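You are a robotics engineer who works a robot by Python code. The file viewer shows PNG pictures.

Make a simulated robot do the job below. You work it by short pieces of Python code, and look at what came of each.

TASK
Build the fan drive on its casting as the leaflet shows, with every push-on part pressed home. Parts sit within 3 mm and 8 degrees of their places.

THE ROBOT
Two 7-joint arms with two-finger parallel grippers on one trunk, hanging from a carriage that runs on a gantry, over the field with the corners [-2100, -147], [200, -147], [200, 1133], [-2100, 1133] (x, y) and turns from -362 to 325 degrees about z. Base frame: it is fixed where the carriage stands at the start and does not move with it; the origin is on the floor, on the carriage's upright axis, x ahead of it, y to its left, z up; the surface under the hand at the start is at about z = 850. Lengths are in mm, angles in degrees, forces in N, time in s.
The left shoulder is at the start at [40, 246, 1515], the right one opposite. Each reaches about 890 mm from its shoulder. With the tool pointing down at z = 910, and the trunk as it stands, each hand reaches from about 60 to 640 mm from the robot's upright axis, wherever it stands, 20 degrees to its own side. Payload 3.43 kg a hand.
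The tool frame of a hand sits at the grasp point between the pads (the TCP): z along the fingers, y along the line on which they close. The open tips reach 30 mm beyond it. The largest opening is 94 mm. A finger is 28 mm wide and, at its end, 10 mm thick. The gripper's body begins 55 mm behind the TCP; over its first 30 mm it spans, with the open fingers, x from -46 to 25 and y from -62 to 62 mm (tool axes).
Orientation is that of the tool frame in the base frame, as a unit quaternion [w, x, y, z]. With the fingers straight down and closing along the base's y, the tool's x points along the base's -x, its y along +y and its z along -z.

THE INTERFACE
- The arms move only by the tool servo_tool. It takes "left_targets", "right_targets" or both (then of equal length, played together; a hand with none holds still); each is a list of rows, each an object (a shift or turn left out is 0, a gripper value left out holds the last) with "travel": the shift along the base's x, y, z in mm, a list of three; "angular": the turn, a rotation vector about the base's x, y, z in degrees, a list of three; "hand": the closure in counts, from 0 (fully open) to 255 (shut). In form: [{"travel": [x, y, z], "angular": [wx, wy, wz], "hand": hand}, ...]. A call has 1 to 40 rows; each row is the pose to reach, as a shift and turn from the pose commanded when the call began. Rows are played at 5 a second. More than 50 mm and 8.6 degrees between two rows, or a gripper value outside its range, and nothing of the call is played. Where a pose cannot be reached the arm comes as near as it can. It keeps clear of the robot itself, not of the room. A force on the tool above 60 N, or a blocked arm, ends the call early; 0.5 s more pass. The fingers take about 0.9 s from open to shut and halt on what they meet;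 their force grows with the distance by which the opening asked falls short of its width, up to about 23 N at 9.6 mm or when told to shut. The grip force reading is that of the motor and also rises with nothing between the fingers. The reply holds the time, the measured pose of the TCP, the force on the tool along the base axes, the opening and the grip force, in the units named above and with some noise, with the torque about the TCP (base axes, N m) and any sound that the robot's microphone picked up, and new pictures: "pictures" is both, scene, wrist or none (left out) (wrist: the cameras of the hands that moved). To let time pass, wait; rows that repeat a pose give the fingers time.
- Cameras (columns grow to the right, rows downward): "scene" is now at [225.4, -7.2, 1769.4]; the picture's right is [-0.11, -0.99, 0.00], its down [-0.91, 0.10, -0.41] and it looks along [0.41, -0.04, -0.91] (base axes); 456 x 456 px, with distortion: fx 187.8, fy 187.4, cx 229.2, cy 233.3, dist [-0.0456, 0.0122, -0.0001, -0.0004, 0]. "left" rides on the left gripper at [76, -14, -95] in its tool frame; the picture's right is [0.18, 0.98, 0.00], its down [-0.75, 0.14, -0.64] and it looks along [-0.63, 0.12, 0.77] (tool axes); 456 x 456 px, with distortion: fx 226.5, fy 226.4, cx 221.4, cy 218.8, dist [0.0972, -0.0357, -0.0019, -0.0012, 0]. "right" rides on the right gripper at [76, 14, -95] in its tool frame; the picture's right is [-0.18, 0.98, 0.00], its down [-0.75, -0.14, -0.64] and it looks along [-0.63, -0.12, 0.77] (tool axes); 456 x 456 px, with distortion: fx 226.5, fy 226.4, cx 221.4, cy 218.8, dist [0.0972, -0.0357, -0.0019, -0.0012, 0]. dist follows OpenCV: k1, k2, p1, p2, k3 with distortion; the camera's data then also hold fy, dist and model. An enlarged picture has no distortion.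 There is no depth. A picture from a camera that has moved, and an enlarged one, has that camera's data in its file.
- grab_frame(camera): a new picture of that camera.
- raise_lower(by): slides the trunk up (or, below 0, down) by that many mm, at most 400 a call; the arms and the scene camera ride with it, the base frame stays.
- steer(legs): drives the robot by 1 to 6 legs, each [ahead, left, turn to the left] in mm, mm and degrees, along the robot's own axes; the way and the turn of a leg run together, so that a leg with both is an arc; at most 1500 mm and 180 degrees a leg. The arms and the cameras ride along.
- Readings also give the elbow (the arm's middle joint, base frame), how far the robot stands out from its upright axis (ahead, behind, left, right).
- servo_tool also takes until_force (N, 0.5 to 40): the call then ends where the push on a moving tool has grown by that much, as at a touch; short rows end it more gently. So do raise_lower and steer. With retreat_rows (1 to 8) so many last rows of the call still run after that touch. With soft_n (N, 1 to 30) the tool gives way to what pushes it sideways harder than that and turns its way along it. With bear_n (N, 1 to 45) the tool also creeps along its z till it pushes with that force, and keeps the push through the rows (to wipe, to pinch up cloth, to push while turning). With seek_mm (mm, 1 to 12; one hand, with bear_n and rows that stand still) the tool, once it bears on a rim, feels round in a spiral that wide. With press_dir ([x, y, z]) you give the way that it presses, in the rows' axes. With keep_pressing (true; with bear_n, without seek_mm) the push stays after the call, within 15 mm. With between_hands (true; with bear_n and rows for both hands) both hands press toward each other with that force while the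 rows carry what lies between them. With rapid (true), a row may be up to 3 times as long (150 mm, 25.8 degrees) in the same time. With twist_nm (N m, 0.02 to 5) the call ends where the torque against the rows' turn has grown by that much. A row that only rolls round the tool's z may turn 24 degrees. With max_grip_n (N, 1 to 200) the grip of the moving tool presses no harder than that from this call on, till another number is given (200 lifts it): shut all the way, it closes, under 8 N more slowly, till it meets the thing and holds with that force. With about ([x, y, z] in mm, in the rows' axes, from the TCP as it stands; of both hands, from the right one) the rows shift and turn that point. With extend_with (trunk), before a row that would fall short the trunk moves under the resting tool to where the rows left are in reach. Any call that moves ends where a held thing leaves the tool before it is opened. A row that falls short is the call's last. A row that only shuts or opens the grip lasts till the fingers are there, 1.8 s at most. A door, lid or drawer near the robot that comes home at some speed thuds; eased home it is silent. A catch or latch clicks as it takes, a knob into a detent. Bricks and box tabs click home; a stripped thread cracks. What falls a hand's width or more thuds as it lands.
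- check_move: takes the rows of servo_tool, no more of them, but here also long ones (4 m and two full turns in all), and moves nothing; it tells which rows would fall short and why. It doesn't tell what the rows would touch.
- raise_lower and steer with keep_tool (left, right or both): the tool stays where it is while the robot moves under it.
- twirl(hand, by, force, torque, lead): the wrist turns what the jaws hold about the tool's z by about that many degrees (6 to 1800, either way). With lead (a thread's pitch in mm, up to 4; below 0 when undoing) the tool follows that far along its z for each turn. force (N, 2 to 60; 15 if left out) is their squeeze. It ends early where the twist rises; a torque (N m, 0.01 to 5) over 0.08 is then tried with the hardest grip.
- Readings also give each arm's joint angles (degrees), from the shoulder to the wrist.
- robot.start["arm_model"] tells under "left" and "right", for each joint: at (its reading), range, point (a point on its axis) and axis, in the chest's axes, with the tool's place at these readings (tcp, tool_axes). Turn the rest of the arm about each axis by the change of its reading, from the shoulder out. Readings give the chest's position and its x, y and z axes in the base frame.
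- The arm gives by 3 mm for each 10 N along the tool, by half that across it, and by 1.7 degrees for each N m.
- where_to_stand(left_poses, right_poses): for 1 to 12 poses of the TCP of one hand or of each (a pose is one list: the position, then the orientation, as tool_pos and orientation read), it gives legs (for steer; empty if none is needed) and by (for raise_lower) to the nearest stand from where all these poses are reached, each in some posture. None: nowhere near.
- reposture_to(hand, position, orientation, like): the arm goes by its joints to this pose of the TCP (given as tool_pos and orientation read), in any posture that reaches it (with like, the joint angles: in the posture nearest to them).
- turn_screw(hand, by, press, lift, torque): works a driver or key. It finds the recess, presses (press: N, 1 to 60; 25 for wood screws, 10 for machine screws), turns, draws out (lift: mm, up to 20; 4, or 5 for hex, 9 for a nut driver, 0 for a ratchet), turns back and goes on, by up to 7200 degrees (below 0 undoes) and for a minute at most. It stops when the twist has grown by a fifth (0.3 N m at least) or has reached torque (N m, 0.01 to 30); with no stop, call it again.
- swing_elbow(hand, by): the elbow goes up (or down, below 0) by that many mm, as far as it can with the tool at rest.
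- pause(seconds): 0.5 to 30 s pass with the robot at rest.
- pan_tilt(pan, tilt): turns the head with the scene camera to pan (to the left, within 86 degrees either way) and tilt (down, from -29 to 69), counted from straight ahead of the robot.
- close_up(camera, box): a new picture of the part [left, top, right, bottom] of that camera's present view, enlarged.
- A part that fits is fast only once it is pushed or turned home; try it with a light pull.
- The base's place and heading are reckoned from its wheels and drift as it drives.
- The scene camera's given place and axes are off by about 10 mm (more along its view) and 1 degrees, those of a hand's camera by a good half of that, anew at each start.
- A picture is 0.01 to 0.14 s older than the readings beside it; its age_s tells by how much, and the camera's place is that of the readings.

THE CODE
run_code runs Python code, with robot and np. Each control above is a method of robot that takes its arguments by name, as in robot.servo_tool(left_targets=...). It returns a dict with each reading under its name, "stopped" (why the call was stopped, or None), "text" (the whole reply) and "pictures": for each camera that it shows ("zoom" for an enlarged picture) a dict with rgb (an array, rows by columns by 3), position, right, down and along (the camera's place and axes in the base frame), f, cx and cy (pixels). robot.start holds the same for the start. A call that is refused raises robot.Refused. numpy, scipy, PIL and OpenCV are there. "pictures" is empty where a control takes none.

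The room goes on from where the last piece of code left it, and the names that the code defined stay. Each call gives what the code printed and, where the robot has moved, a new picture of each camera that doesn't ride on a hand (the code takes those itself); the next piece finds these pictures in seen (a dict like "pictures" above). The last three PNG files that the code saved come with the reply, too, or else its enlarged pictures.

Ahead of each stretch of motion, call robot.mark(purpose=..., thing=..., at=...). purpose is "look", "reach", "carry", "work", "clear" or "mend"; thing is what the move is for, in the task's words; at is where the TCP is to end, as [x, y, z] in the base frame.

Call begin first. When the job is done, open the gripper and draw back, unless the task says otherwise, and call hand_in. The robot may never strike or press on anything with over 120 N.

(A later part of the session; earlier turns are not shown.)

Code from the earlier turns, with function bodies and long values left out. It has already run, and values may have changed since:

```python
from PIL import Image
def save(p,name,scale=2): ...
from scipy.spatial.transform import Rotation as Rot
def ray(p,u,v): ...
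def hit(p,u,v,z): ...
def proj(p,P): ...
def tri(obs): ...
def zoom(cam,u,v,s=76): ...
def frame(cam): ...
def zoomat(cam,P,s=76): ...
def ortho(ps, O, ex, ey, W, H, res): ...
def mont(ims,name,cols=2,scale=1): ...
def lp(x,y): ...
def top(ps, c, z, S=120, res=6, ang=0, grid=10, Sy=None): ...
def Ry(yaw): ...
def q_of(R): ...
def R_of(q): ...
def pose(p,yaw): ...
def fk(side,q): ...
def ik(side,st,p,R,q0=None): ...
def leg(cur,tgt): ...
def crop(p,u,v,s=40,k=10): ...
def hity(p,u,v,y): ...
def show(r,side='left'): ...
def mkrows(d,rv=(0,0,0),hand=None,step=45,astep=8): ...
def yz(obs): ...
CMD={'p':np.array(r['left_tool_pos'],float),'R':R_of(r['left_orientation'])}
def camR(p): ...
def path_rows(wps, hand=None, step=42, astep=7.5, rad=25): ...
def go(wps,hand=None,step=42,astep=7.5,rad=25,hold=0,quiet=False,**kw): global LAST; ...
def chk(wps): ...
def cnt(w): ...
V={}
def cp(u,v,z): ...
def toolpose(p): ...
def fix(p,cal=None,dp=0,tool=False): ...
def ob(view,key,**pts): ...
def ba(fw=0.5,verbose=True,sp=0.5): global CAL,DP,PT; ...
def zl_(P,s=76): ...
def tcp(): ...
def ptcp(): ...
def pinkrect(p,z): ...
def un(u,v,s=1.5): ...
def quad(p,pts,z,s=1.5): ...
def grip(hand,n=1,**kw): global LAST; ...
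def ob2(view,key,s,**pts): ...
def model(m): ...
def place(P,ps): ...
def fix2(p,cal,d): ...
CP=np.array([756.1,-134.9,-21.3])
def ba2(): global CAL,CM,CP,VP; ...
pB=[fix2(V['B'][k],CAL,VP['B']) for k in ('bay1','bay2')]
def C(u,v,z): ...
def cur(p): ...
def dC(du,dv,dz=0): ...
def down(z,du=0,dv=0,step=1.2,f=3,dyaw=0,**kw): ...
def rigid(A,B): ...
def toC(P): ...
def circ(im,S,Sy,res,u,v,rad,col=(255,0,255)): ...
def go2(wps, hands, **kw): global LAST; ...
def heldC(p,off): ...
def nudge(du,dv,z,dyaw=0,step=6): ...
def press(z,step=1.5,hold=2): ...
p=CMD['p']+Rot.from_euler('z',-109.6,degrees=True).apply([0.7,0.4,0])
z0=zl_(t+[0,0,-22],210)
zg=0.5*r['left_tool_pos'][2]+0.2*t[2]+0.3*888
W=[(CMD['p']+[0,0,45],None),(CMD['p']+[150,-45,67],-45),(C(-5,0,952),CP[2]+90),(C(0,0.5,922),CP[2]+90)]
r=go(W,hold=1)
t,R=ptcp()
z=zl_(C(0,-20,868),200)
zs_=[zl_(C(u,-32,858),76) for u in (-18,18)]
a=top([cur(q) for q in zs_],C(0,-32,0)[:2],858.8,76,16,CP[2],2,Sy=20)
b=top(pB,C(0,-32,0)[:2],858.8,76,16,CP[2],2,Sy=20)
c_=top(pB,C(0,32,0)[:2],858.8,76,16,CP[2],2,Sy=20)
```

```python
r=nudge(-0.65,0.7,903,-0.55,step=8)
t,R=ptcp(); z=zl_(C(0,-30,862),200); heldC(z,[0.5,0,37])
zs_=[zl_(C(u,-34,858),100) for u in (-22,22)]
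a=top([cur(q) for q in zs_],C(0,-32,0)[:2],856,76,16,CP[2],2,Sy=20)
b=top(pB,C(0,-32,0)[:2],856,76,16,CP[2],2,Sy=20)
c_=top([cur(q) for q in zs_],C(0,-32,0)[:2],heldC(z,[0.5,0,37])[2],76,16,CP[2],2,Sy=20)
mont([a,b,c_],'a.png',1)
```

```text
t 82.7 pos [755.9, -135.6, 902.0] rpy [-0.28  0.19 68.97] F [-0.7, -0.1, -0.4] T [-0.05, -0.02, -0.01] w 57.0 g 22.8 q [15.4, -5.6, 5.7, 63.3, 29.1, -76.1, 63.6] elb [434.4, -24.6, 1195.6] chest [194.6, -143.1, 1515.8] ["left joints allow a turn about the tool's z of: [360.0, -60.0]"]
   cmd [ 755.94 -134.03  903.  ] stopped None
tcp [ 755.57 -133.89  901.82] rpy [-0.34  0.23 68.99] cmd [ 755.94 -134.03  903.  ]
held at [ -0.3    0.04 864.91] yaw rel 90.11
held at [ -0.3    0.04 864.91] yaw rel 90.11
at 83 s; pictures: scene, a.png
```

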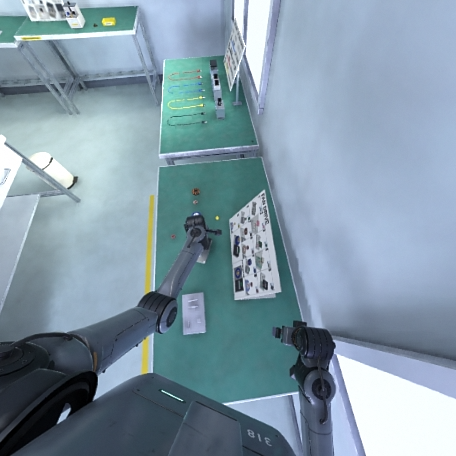

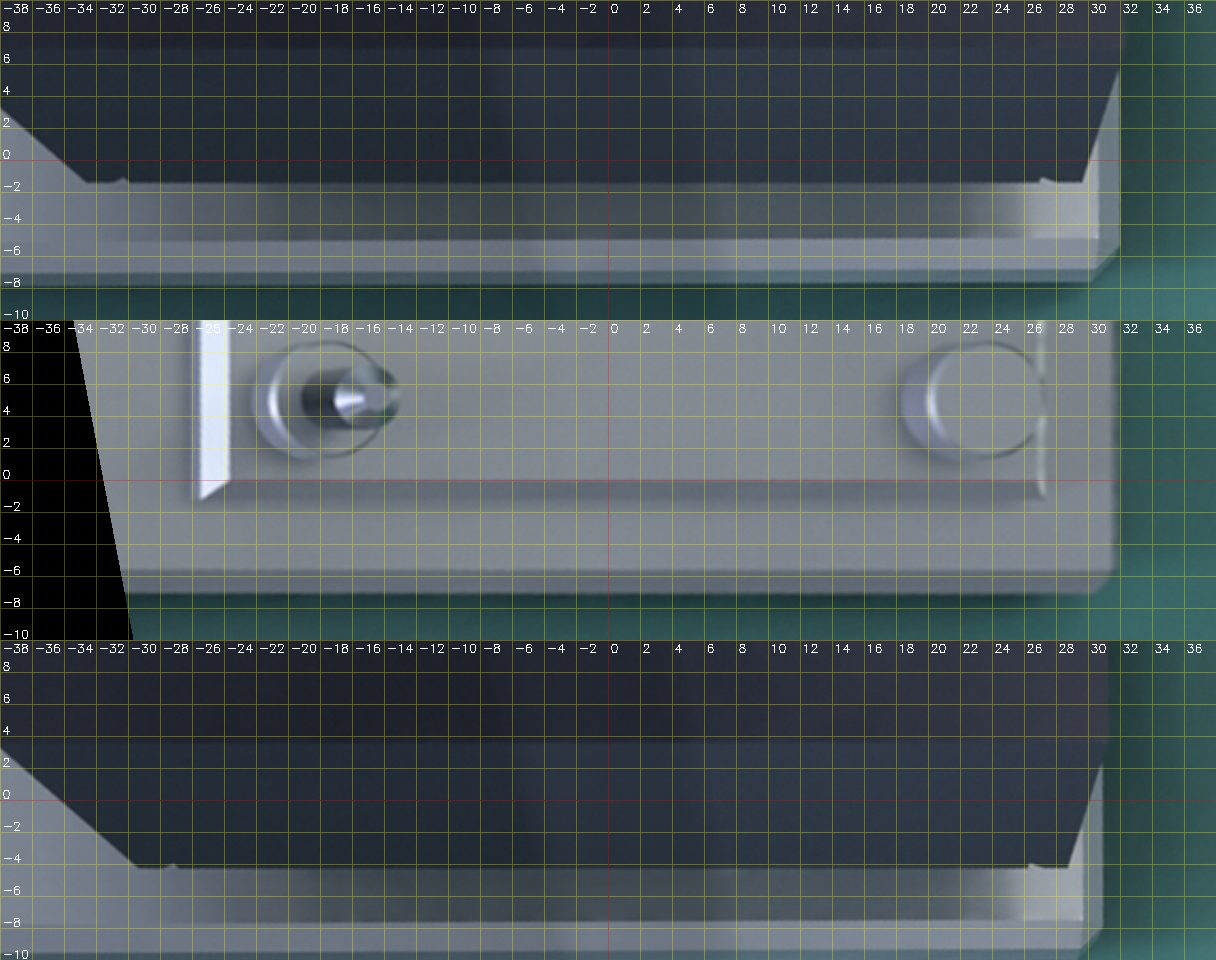

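```python
r=down(892,0,0.6,f=3,step=1.3)
def covchk():
    zs_=[zl_(C(u,-34,858),100) for u in (-22,22)]; h=heldC(zs_[0],[0.5,0,37])
    a=top([cur(q) for q in zs_],C(0,-32,0)[:2],856,76,16,CP[2],2,Sy=20)
    t,R=tcp(); b=top(fix(zl_(t+[0,0,-22],210),tool=True),[0,0],zg-869.6,101.34,12,0,2,Sy=66)[:,:1216]
    Image.fromarray(np.vstack([a,b])).save('a.png')
covchk()
```

```text
t 85.1 pos [757.3, -133.1, 892.8] rpy [-0.28  0.19 68.97] F [-0.6, 0.1, 0.8] T [-0.01, 0.02, 0.01] w 57.0 g 22.9 q [15.9, -5.9, 6.8, 61.3, 28.3, -74.5, 63.7] elb [438.3, -27.0, 1200.8] chest [194.6, -143.1, 1515.8] ["left joints allow a turn about the tool's z of: [360.0, -60.0]", "stopped in row 9 (left hand): the force on the tool changed by as much as was asked; the commanded pose now lies on the row's line, as far along as the tool got"]
   cmd [ 757.3 -133.1  892.8] stopped stopped in row 9 (left hand): the force on the tool changed by as much as was asked; the commanded pose now lies on the row's line, as far along as the tool got
held at [ -0.11   1.28 856.24] yaw rel 90.15
at 85 s; pictures: scene, a.png
```

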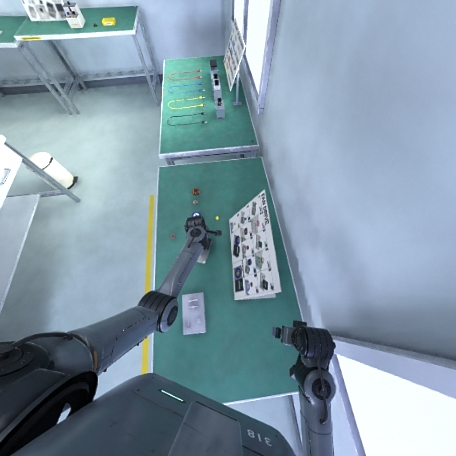

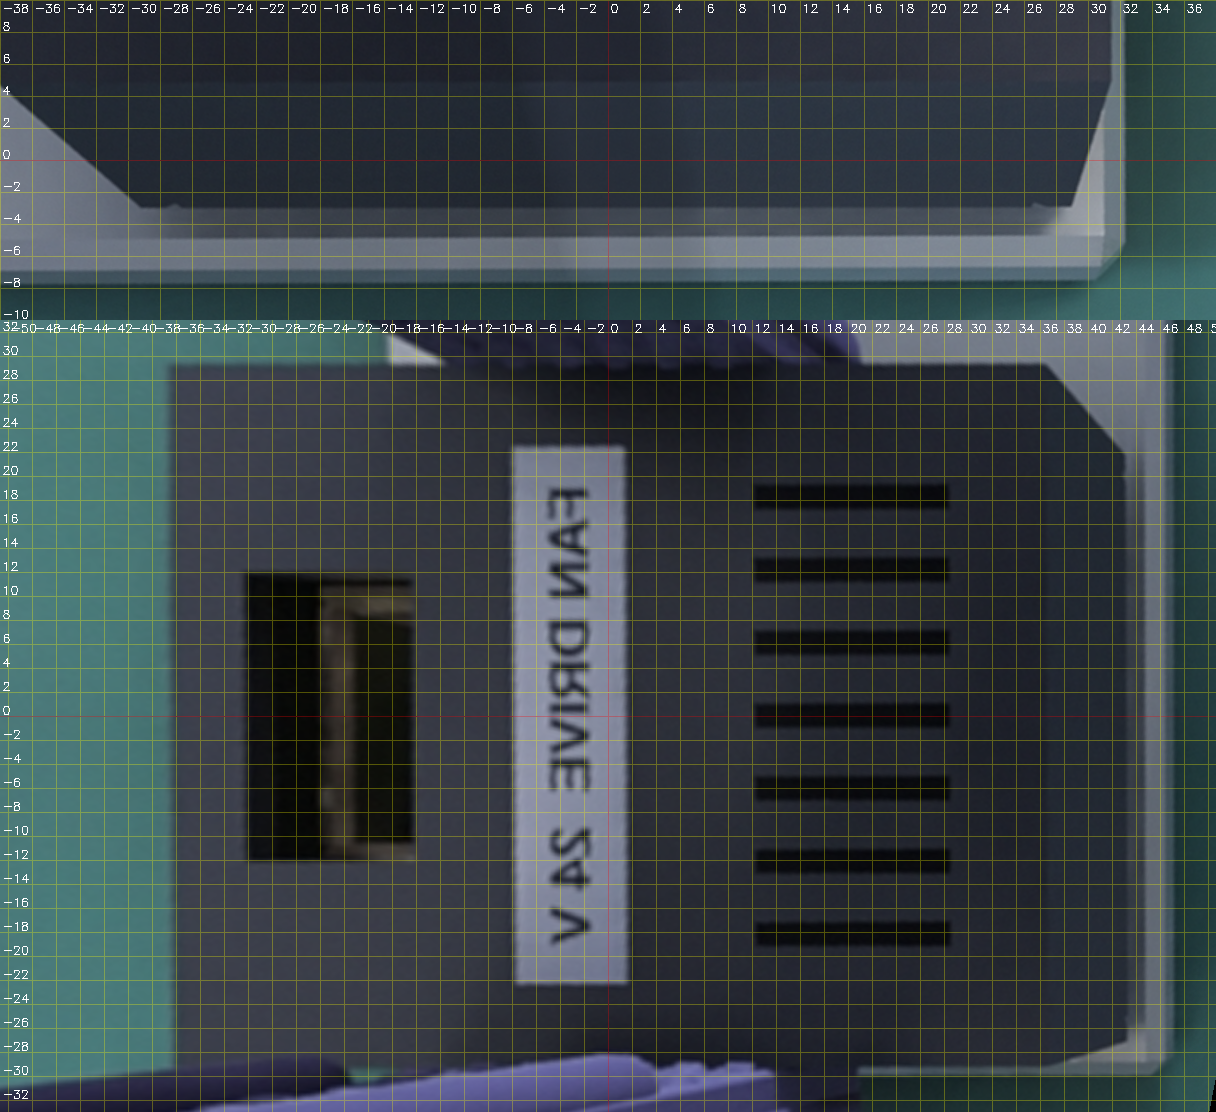

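```python
robot.mark(purpose='work',thing='cover',at=C(0,0,892).round().tolist())
r=press(886)
covchk()
```

```text
t 86.7 pos [757.2, -134.2, 892.6] rpy [-0.28  0.19 69.06] F [-5.8, 2.5, 15.3] T [0.09, 0.12, -0.01] w 57.0 g 22.7 q [16.3, -5.9, 7.0, 60.6, 28.2, -74.2, 63.8] elb [441.3, -25.4, 1201.3] chest [194.7, -142.9, 1515.9] ["left joints allow a turn about the tool's z of: [360.0, -70.0]", 'heard: snap']
   cmd [ 756.16 -133.47  886.  ] stopped None
tcp [ 757.55 -133.21  893.15] rpy [-0.25  0.22 69.05] cmd [ 756.16 -133.47  886.  ]
held at [  0.12   1.16 855.88] yaw rel 90.17
at 87 s; pictures: scene, a.png
```

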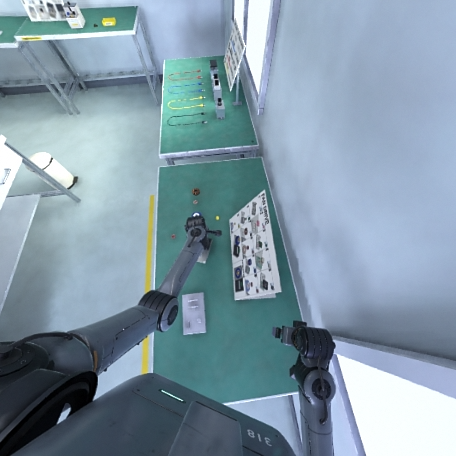

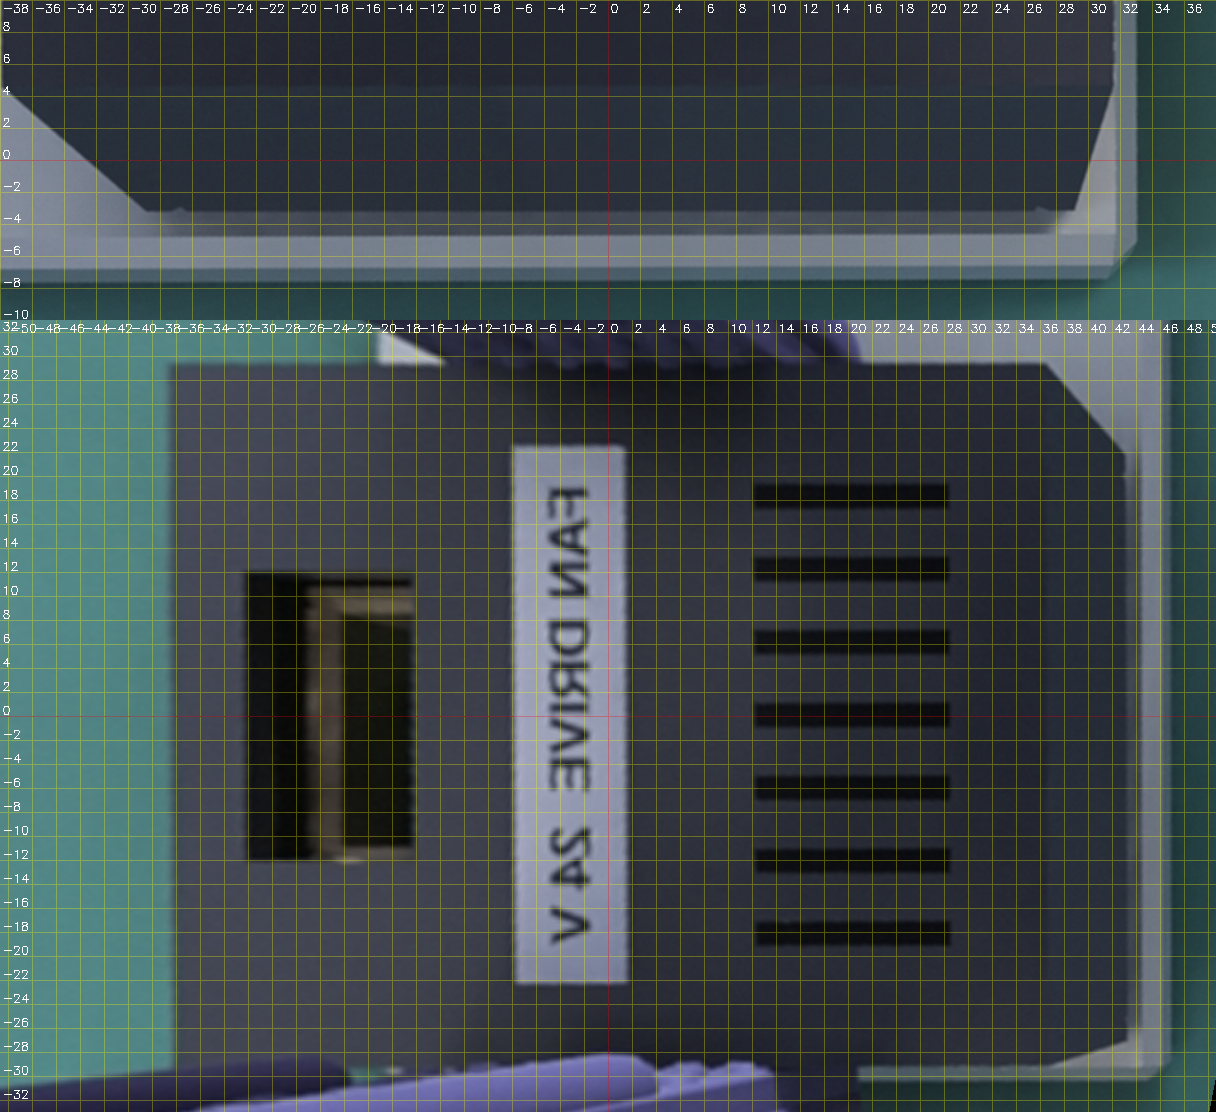

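```python
t,R=tcp(); za=fix(zl_(C(-45,-30,856),200),tool=True)
r=press(896.5,step=4,hold=3)
zb=fix(zl_(C(-45,-30,858),200),tool=True)
mont([top(q,[30,50],37,30,8,0,5,Sy=110) for q in (za,zb)],'a.png')
```

```text
t 88.2 pos [756.3, -135.1, 897.0] rpy [-0.44  0.17 68.97] F [-0.1, 0.1, -3.2] T [-0.03, -0.08, 0.0] w 57.0 g 22.7 q [15.7, -5.8, 6.4, 62.1, 28.8, -75.0, 63.5] elb [437.4, -25.4, 1199.5] chest [194.4, -143.1, 1515.8] ["left joints allow a turn about the tool's z of: [360.0, -60.0]"]
   cmd [ 756.16 -133.47  896.5 ] stopped None
tcp [ 755.79 -135.29  897.09] rpy [-0.5   0.15 68.89] cmd [ 756.16 -133.47  896.5 ]
at 88 s; pictures: scene, a.png
```

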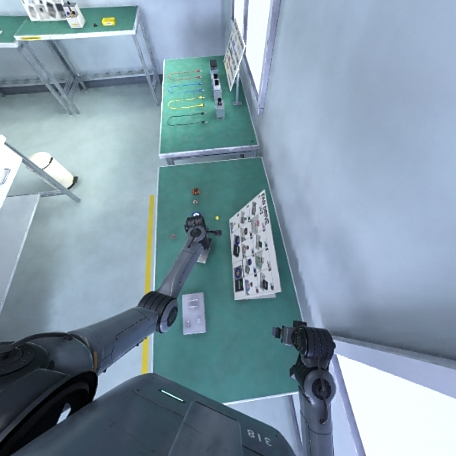

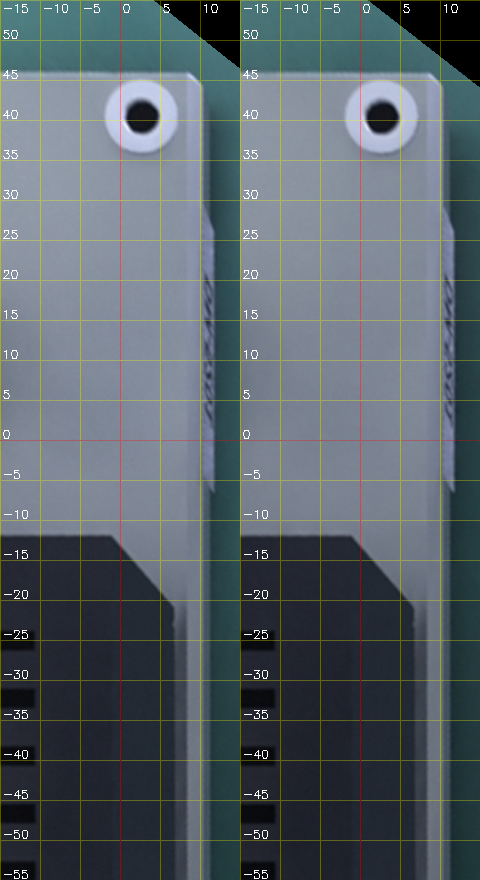

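```python
r=press(892.3,step=2.5,hold=0)
robot.mark(purpose='clear',thing='cover',at=C(0,0,950).round().tolist())
r=grip(cnt(65))
p=CMD['p'].copy()
robot.mark(purpose='reach',thing='green plug',at=[508,85,897])
r=go2([(p+[0,0,62],None),([530,65,952],28),([508,85,922],26.5)],(35,cnt(26)),rad=18)
t,R=ptcp(); z=zl_([508,85,868],80); V['P']=dict(plug=z)
mont([top(cur(z),[508,85],876,50,16,26.5,2,Sy=30),top(cur(z),[508,85],850,50,16,26.5,2,Sy=30)],'a.png',1)
mont([zoomat('scene',C(-20,0,860),36),z],'b.png')
```

```text
t 89.1 pos [756.9, -135.5, 893.0] rpy [-0.38  0.26 68.97] F [0.4, 0.2, -2.3] T [0.07, -0.01, 0.01] w 57.0 g 22.6 q [16.1, -6.0, 7.0, 61.0, 28.4, -74.1, 63.6] elb [438.7, -25.0, 1200.6] chest [194.5, -143.1, 1515.8] ["left joints allow a turn about the tool's z of: [360.0, -60.0]"]
   cmd [ 756.16 -133.47  892.3 ] stopped None
tcp [ 757.16 -134.1   891.46] rpy [-0.49  0.24 69.01] cmd [ 756.16 -133.47  892.3 ]
t 90.1 pos [756.5, -135.6, 893.0] rpy [-0.38  0.26 68.97] F [0.3, -0.1, -0.1] T [0.0, 0.02, -0.01] w 65.2 g 0.1 q [16.1, -6.0, 6.9, 61.0, 28.4, -74.2, 63.6] elb [437.6, -27.8, 1200.1] chest [194.5, -143.1, 1515.9] ["left joints allow a turn about the tool's z of: [360.0, -60.0]"]
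t 93.8 pos [508.5, 86.4, 921.2] rpy [-0.3  -0.28 26.93] F [0.2, 0.4, -0.6] T [0.01, 0.01, -0.02] w 26.4 g 0.1 q [-34.1, -7.8, 30.4, 111.6, -42.6, -73.8, 66.1] elb [178.4, 105.5, 1219.5] chest [193.7, -142.8, 1514.3] ["left joints allow a turn about the tool's z of: [330.0, -10.0]"]
tcp [508.46  86.07 921.64] rpy [-0.31 -0.09 27.07] cmd [508.  85. 922.]
at 94 s; pictures: scene, a.png, b.png
```

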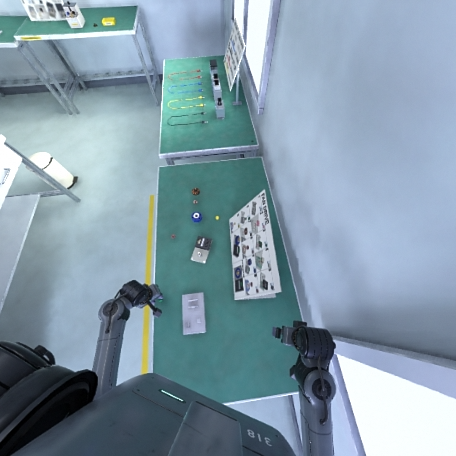

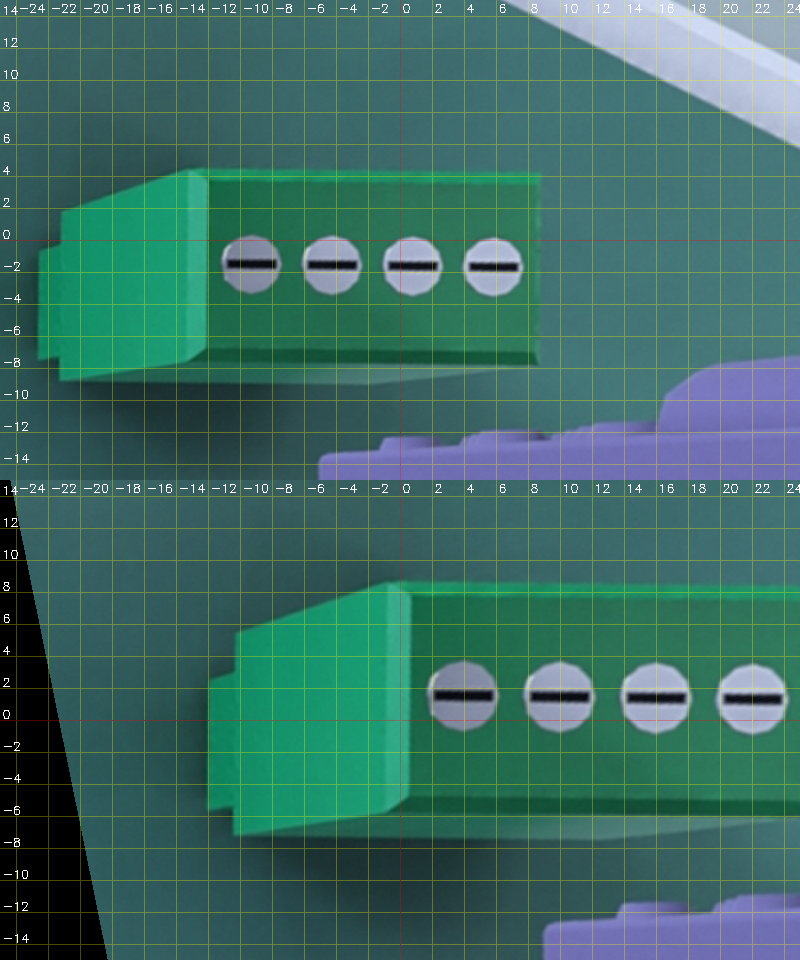

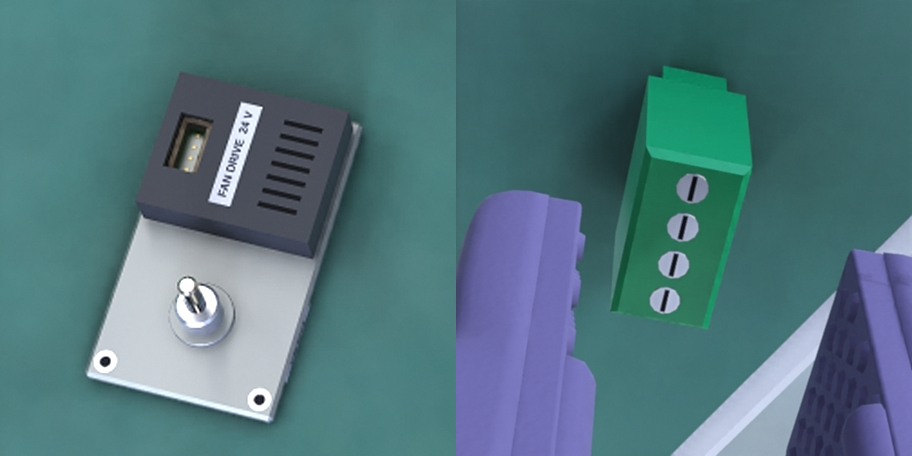

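```python
c=np.array([508,85,0])+Rot.from_euler('z',26.5,degrees=True).apply([-1.8,-1.55,0])
r=go([([c[0]-.3,c[1]-.6,912],25.6),([c[0]-.3,c[1]-.6,896],25.6)],step=12,rad=3,hold=1)
r=grip(255)
t,R=ptcp(); z0=zl_(t+[0,0,-28],120); zg=0.5*r['left_tool_pos'][2]+0.2*t[2]+0.3*896; print(zg)
if 9<r['left_width']<13:
    robot.mark(purpose='carry',thing='green plug',at=C(0,23,909).round().tolist())
    r=go([(CMD['p']+[0,0,50],None),(C(-4,28,952),CP[2]),(C(0.3,23,935),CP[2])],step=40,hold=1)
    t,R=ptcp(); z=zl_(C(-5,10,878),170); V['Q']=dict(bay=z,plug=zl_(t+[0,0,-28],120),shaft=zl_(C(-63,0,890),100))
    mont([top(fix(zz,tool=True),[0,0],zg-h,44,14,0,2,Sy=24) for h in (876,850) for zz in (z0,V['Q']['plug'])],'a.png')
    Image.fromarray(top(cur(z),C(0,10,0)[:2],875.6,70,13,CP[2],2,Sy=60)).save('b.png'); heldC(z,[0,0,zg-850])
```

```text
t 95.0 pos [505.6, 81.8, 895.5] rpy [-0.25 -0.06 26.24] F [-0.2, 0.3, -0.5] T [-0.04, 0.0, -0.01] w 26.4 g 0.1 q [-35.6, -2.7, 24.0, 107.2, -35.3, -69.5, 65.9] elb [185.4, 133.9, 1223.6] chest [193.7, -142.8, 1514.3] ["left joints allow a turn about the tool's z of: [330.0, -30.0]"]
   cmd [506.78  82.21 896.  ] stopped None
t 95.7 pos [505.6, 81.9, 895.5] rpy [-0.25 -0.06 26.24] F [0.6, 0.1, -0.2] T [-0.01, 0.01, 0.0] w 10.8 g 23.0 q [-35.6, -2.7, 24.0, 107.2, -35.3, -69.4, 65.8] elb [185.4, 133.9, 1223.6] chest [193.7, -142.8, 1514.3] ["left joints allow a turn about the tool's z of: [330.0, -30.0]"]
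tcp [505.21  81.76 895.76] rpy [-0.14 -0.15 26.24] cmd [506.78  82.21 896.  ]
895.7027564269611
t 98.7 pos [765.2, -114.5, 933.5] rpy [ -0.25   0.07 -20.28] F [0.0, 0.0, -0.1] T [0.06, -0.02, -0.05] w 10.8 g 23.3 q [15.8, 8.4, 4.3, 66.6, -46.5, -80.2, 46.5] elb [473.8, 48.5, 1202.4] chest [193.5, -143.2, 1514.6] ["left joints allow a turn about the tool's z of: [320.0, -240.0]"]
   cmd [ 764.68 -114.04  935.  ] stopped None
tcp [ 763.85 -115.12  933.09] rpy [ -0.36   0.25 -20.27] cmd [ 764.68 -114.04  935.  ]
held at [  0.28  22.43 887.59] yaw rel 0.84
at 99 s; pictures: scene, a.png, b.png
```

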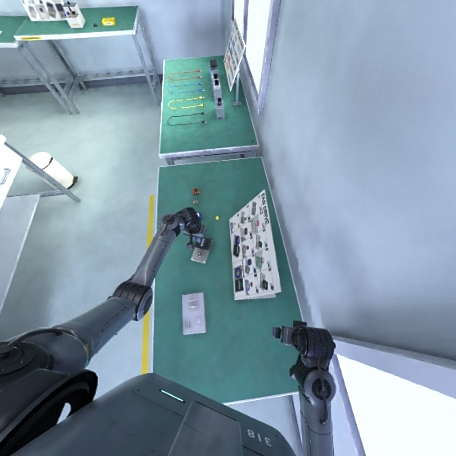

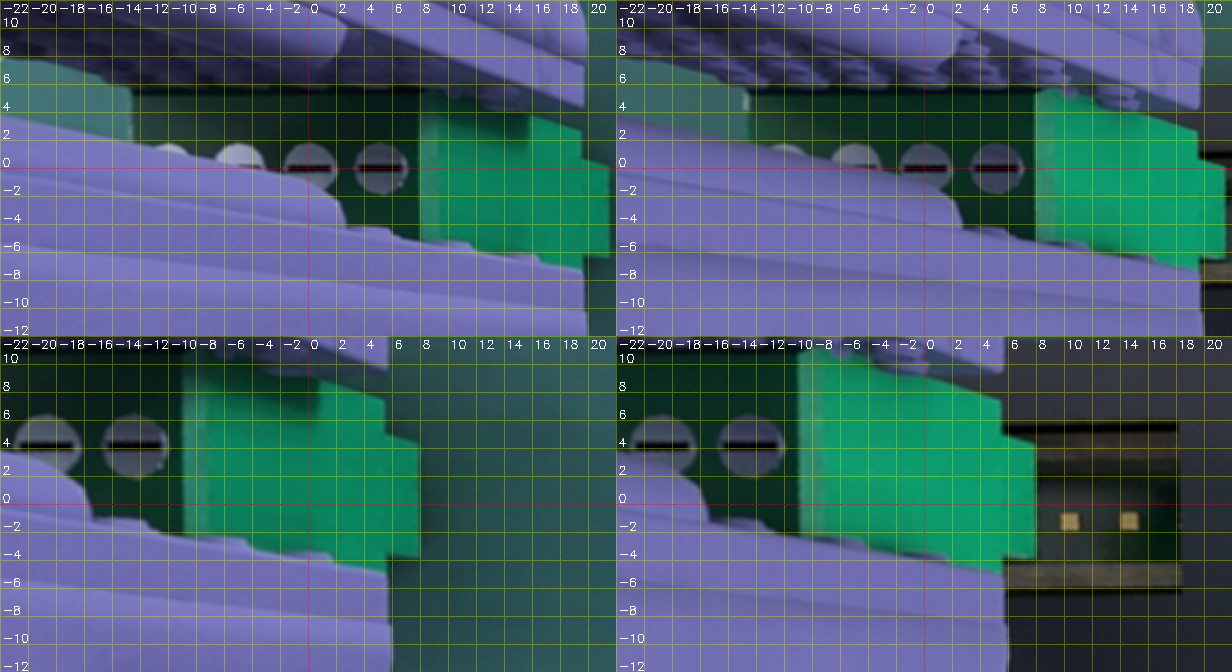

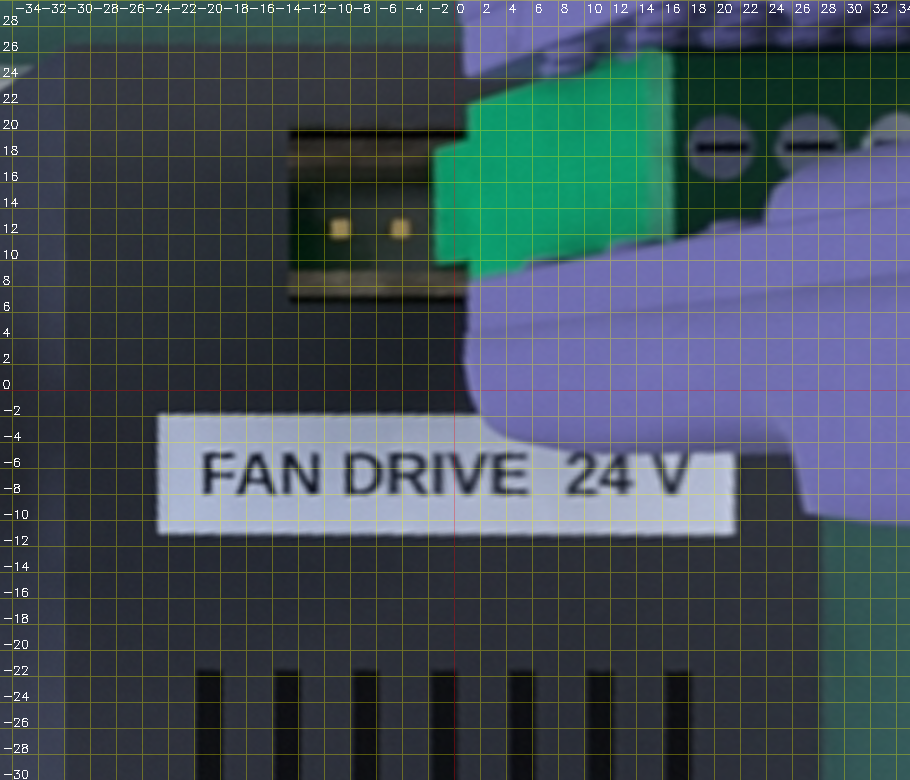

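```python
r=nudge(-3.2,1.0,925,-0.9)
t,R=ptcp(); z=zl_(C(-8,15,878),130); heldC(z,[-2.25,0.25,zg-850])
Image.fromarray(top(cur(z),C(-10,15,0)[:2],875.6,50,17,CP[2],2,Sy=44)).save('b.png')
```

```text
t 99.8 pos [763.4, -113.5, 925.2] rpy [ -0.25   0.07 -21.09] F [-1.3, -0.6, -0.1] T [0.02, -0.02, 0.02] w 10.8 g 22.8 q [15.5, 9.1, 3.1, 65.7, -45.8, -78.5, 45.9] elb [475.8, 53.5, 1201.1] chest [193.6, -143.2, 1514.6] ["left joints allow a turn about the tool's z of: [320.0, -240.0]"]
   cmd [ 762.05 -111.95  925.  ] stopped None
tcp [ 761.27 -112.13  924.42] rpy [ -0.26   0.16 -20.98] cmd [ 762.05 -111.95  925.  ]
held at [ -0.25  23.65 879.1 ] yaw rel 0.14
at 100 s; pictures: scene, b.png
```

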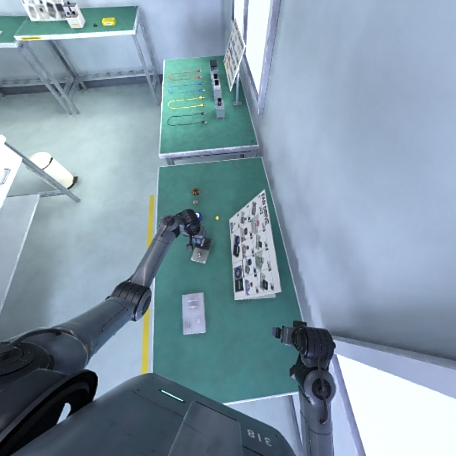

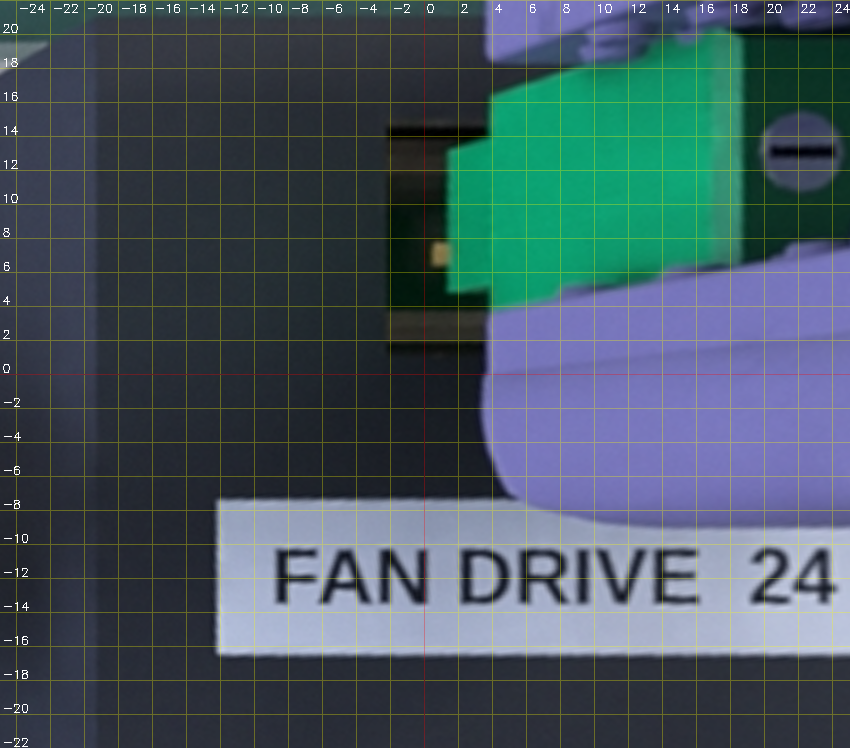

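```python
r=down(907.5,0.1,-0.4,f=3,step=1.5)
def plugchk():
    t,R=ptcp(); z=zl_(C(-8,15,878),130); heldC(z,[-2.25,0.25,zg-850])
    Image.fromarray(top(cur(z),C(-6,15,0)[:2],875.6,56,15,CP[2],2,Sy=44)).save('b.png')
    Image.fromarray(top(fix(zl_(t+[0,0,-28],120),tool=True),[0,0],zg-876,44,14,0,2,Sy=24)).save('a.png')
plugchk()
```

```text
t 102.3 pos [761.1, -112.8, 916.2] rpy [ -0.25   0.07 -21.09] F [-0.1, -0.8, 0.7] T [0.0, -0.02, -0.01] w 10.8 g 22.9 q [15.7, 9.9, 1.3, 63.8, -44.0, -76.4, 45.4] elb [477.4, 54.6, 1203.2] chest [193.5, -143.2, 1514.5] ["left joints allow a turn about the tool's z of: [320.0, -240.0]", "stopped in row 10 (left hand): the force on the tool changed by as much as was asked; the commanded pose now lies on the row's line, as far along as the tool got"]
   cmd [ 761.1 -112.8  916.2] stopped stopped in row 10 (left hand): the force on the tool changed by as much as was asked; the commanded pose now lies on the row's line, as far along as the tool got
tcp [ 759.51 -111.54  915.89] rpy [ -0.29   0.18 -21.03] cmd [ 762.   -112.36  916.04]
held at [ -1.33  23.35 870.33] yaw rel 0.09
at 102 s; pictures: scene, b.png, a.png
```

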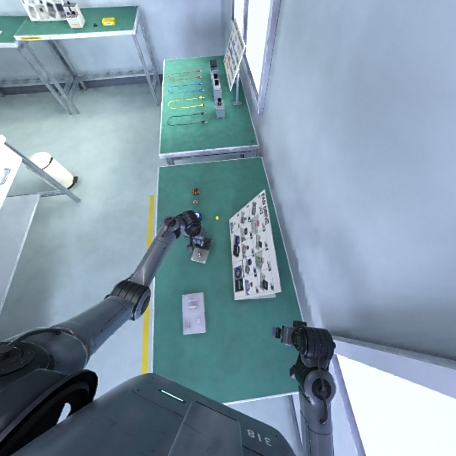

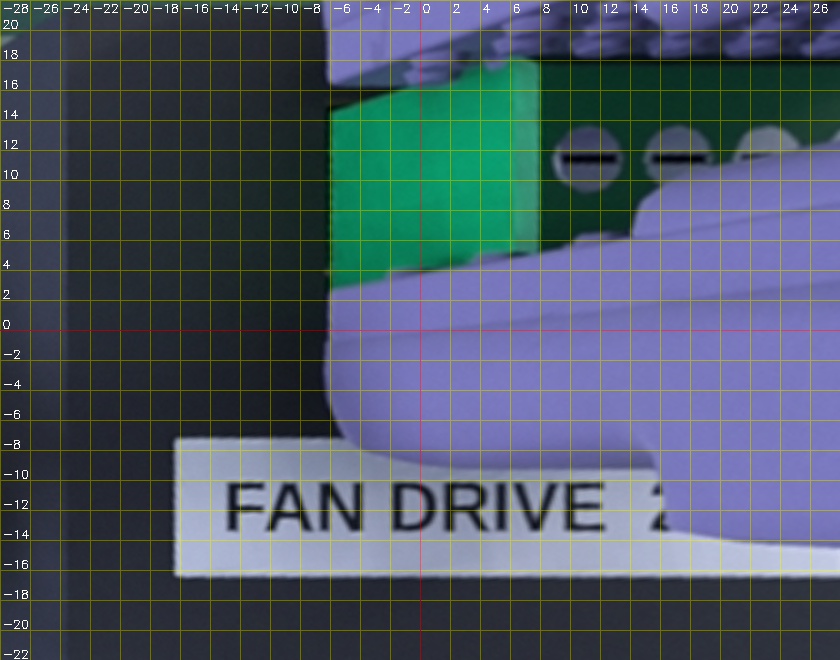

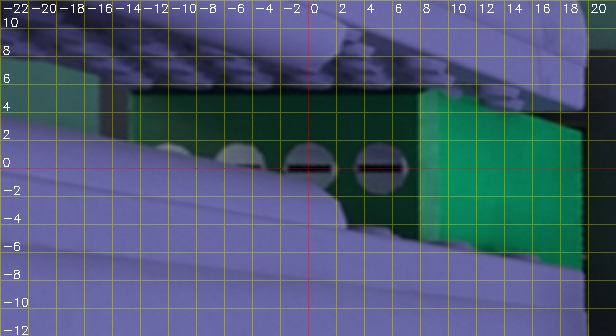

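```python
p=CMD['p']+dC(1.3,0,0.3)
r=go([(p,None),([p[0],p[1],907.5],None)],step=1.2,rad=0.3,hold=1,until_force=4)
plugchk()
```

```text
t 104.6 pos [762.7, -114.0, 911.2] rpy [ -0.15   0.2  -21.09] F [0.0, -0.5, -0.3] T [0.04, 0.02, -0.02] w 10.8 g 22.4 q [16.2, 10.2, 0.3, 62.5, -43.0, -75.3, 45.0] elb [478.2, 53.9, 1204.4] chest [193.5, -143.2, 1514.5] ["left joints allow a turn about the tool's z of: [320.0, -240.0]", 'heard: snap', "stopped in row 9 (left hand): the force on the tool changed by as much as was asked; the commanded pose now lies on the row's line, as far along as the tool got"]
   cmd [ 762.7 -114.   911.2] stopped stopped in row 9 (left hand): the force on the tool changed by as much as was asked; the commanded pose now lies on the row's line, as far along as the tool got
tcp [ 761.63 -113.5   910.82] rpy [ -0.22   0.24 -21.1 ] cmd [ 762.7 -114.   911.2]
held at [  0.32  22.41 865.3 ] yaw rel 0.02
at 105 s; pictures: scene, b.png, a.png
```

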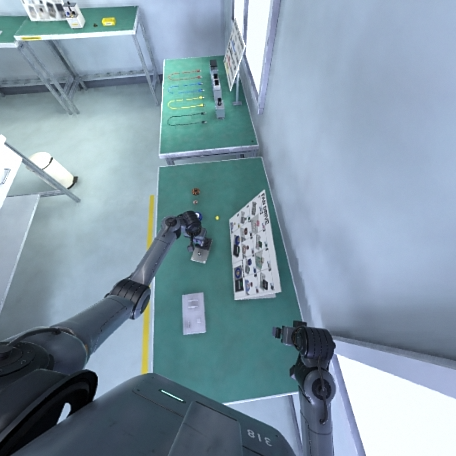

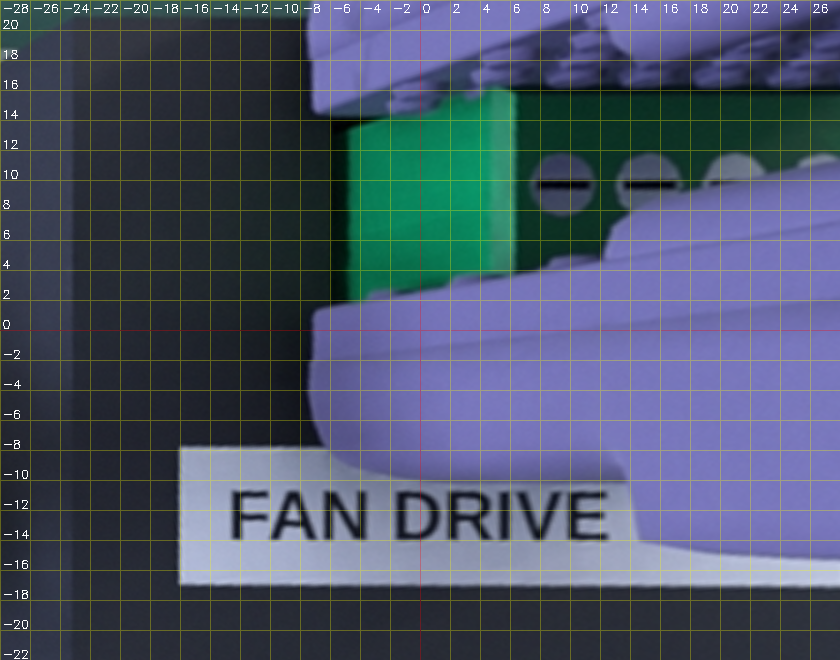

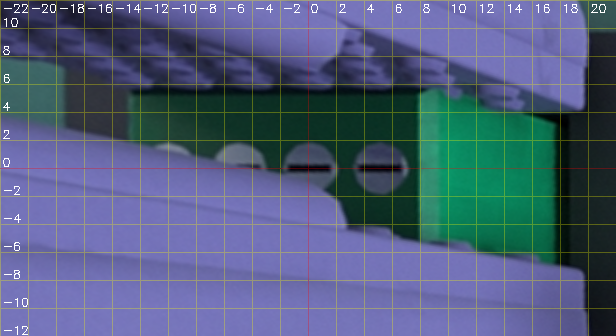

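```python
robot.mark(purpose='work',thing='green plug',at=C(0,23,909).round().tolist())
r=press(903.5); zhome=0.5*(r['left_tool_pos'][2]+tcp()[0][2])
t,R=tcp(); za=fix(zl_(t+[0,0,-28],170),tool=True)
r=press(zhome+5,step=3.5,hold=3)
t,R=tcp(); zb=fix(zl_(t+[0,0,-28],170),tool=True)
mont([top(q,[5,-5],zg-876,60,10,0,2,Sy=44) for q in (za,zb)],'a.png')
```

```text
t 106.5 pos [764.4, -114.5, 909.8] rpy [ -0.25   0.07 -21.32] F [-4.7, 1.2, 18.7] T [0.05, 0.11, -0.03] w 10.8 g 23.2 q [16.3, 10.3, 0.1, 62.3, -42.9, -74.9, 44.8] elb [479.2, 53.4, 1203.3] chest [193.8, -143.0, 1514.6] ["left joints allow a turn about the tool's z of: [320.0, -240.0]"]
   cmd [ 762.7 -114.   903.5] stopped None
tcp [ 764.15 -114.47  909.5 ] rpy [ -0.37   0.01 -21.34] cmd [ 762.7 -114.   903.5]
t 108.2 pos [762.1, -114.7, 912.9] rpy [ -0.23  -0.04 -21.32] F [0.0, 0.9, -2.1] T [0.05, -0.06, 0.01] w 10.8 g 22.9 q [15.9, 10.0, 0.7, 63.4, -43.4, -75.9, 45.1] elb [480.2, 55.3, 1202.0] chest [193.4, -143.2, 1514.5] ["left joints allow a turn about the tool's z of: [320.0, -240.0]"]
   cmd [ 762.7  -114.    914.65] stopped None
tcp [ 761.09 -112.52  912.88] rpy [ -0.25   0.12 -21.18] cmd [ 762.7  -114.    914.65]
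at 108 s; pictures: scene, a.png
```

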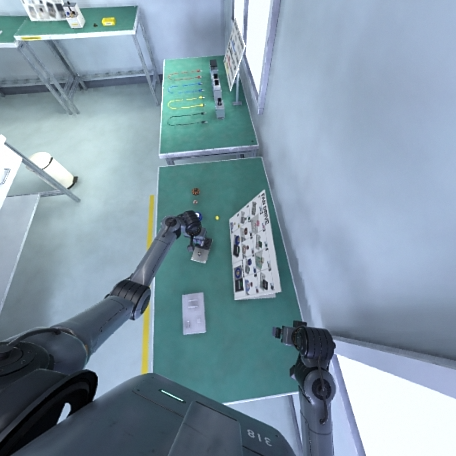

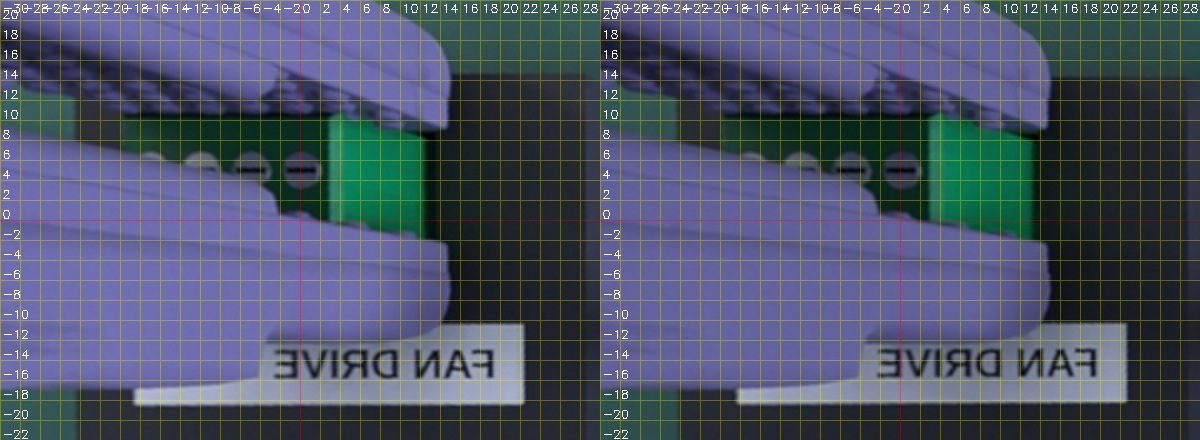

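```python
r=press(908.8,step=3,hold=0)
robot.mark(purpose='clear',thing='green plug',at=C(0,23,950).round().tolist())
r=grip(cnt(20))
p=CMD['p'].copy()
robot.mark(purpose='reach',thing='stator',at=[1093,-113,882])
r=go2([(p+[0,0,45],None),([880,-113,975],-8)],(20,cnt(56)),hold=0)
V['R']=dict(full=frame('left'),stator=zl_([1093,-113,856],50),b1=zl_([1019,-106,856],50),rotor=zl_([915,-109,870],100)); V['R']={k:cur(v) for k,v in V['R'].items()}
mont([zoomat('scene',C(-20,0,860),36)]+[V['R'][k] for k in ('stator','b1','rotor')],'b.png')
cur_=np.array(r['robot x, y, heading']); lg=leg(cur_,[198.5,-143,-78]); print(cur_,lg)
r=robot.steer(legs=[lg],keep_tool='left'); LAST=r; show(r); show(r,'right'); print(r['robot x, y, heading'])
```

```text
t 109.0 pos [764.2, -115.0, 909.8] rpy [ -0.45  -0.08 -21.32] F [-2.8, -0.8, 5.1] T [0.02, 0.02, -0.03] w 10.8 g 22.6 q [16.3, 10.2, 0.2, 62.3, -42.8, -74.9, 44.7] elb [478.3, 52.2, 1203.5] chest [193.5, -143.3, 1514.7] ["left joints allow a turn about the tool's z of: [320.0, -240.0]"]
   cmd [ 762.7 -114.   908.8] stopped None
tcp [ 763.32 -113.4   910.27] rpy [ -0.41   0.1  -21.2 ] cmd [ 762.7 -114.   908.8]
t 110.2 pos [764.4, -115.1, 910.0] rpy [ -0.36   0.05 -21.32] F [0.4, -0.7, -0.7] T [0.03, -0.05, 0.01] w 20.0 g 0.1 q [16.4, 10.2, 0.2, 62.2, -42.8, -75.1, 44.7] elb [478.3, 52.2, 1203.5] chest [193.5, -143.2, 1514.6] ["left joints allow a turn about the tool's z of: [320.0, -240.0]"]
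t 111.7 pos [879.2, -113.6, 976.4] rpy [-0.11 -0.01 -8.26] F [-0.6, 0.3, -1.0] T [-0.02, -0.01, -0.04] w 56.0 g 0.0 q [35.5, 11.4, 3.9, 43.3, -34.6, -77.5, 43.1] elb [565.9, 18.2, 1263.6] chest [193.4, -143.1, 1514.5] ["left joints allow a turn about the tool's z of: [320.0, -240.0]"]
[ 192.5 -145.2  -27.2] [1.960117603083399, 6.307285970546758, -50.8]
t 119.2 pos [879.5, -110.4, 975.5] rpy [-0.44 -0.26 -8.49] F [-0.3, 0.3, -0.5] T [0.01, -0.02, 0.02] w 56.0 g 0.0 q [1.4, 12.4, 90.9, 78.3, -62.2, -91.3, 40.7] elb [555.9, -115.3, 1191.4] chest [200.5, -141.1, 1515.9] []
t 119.2 pos [58.2, -412.0, 1064.8] rpy [ -0.03  -0.16 -68.56] F [-0.2, -0.5, 0.4] T [0.01, 0.01, 0.0] w 94.2 g 0.1 q [-31.9, 9.6, -13.8, 134.4, 3.2, -101.0, 4.3] elb [-112.7, -91.1, 1218.5] chest [200.5, -141.1, 1515.9] []
[200.5, -137.5, -78.0]
at 119 s; pictures: scene, b.png
```

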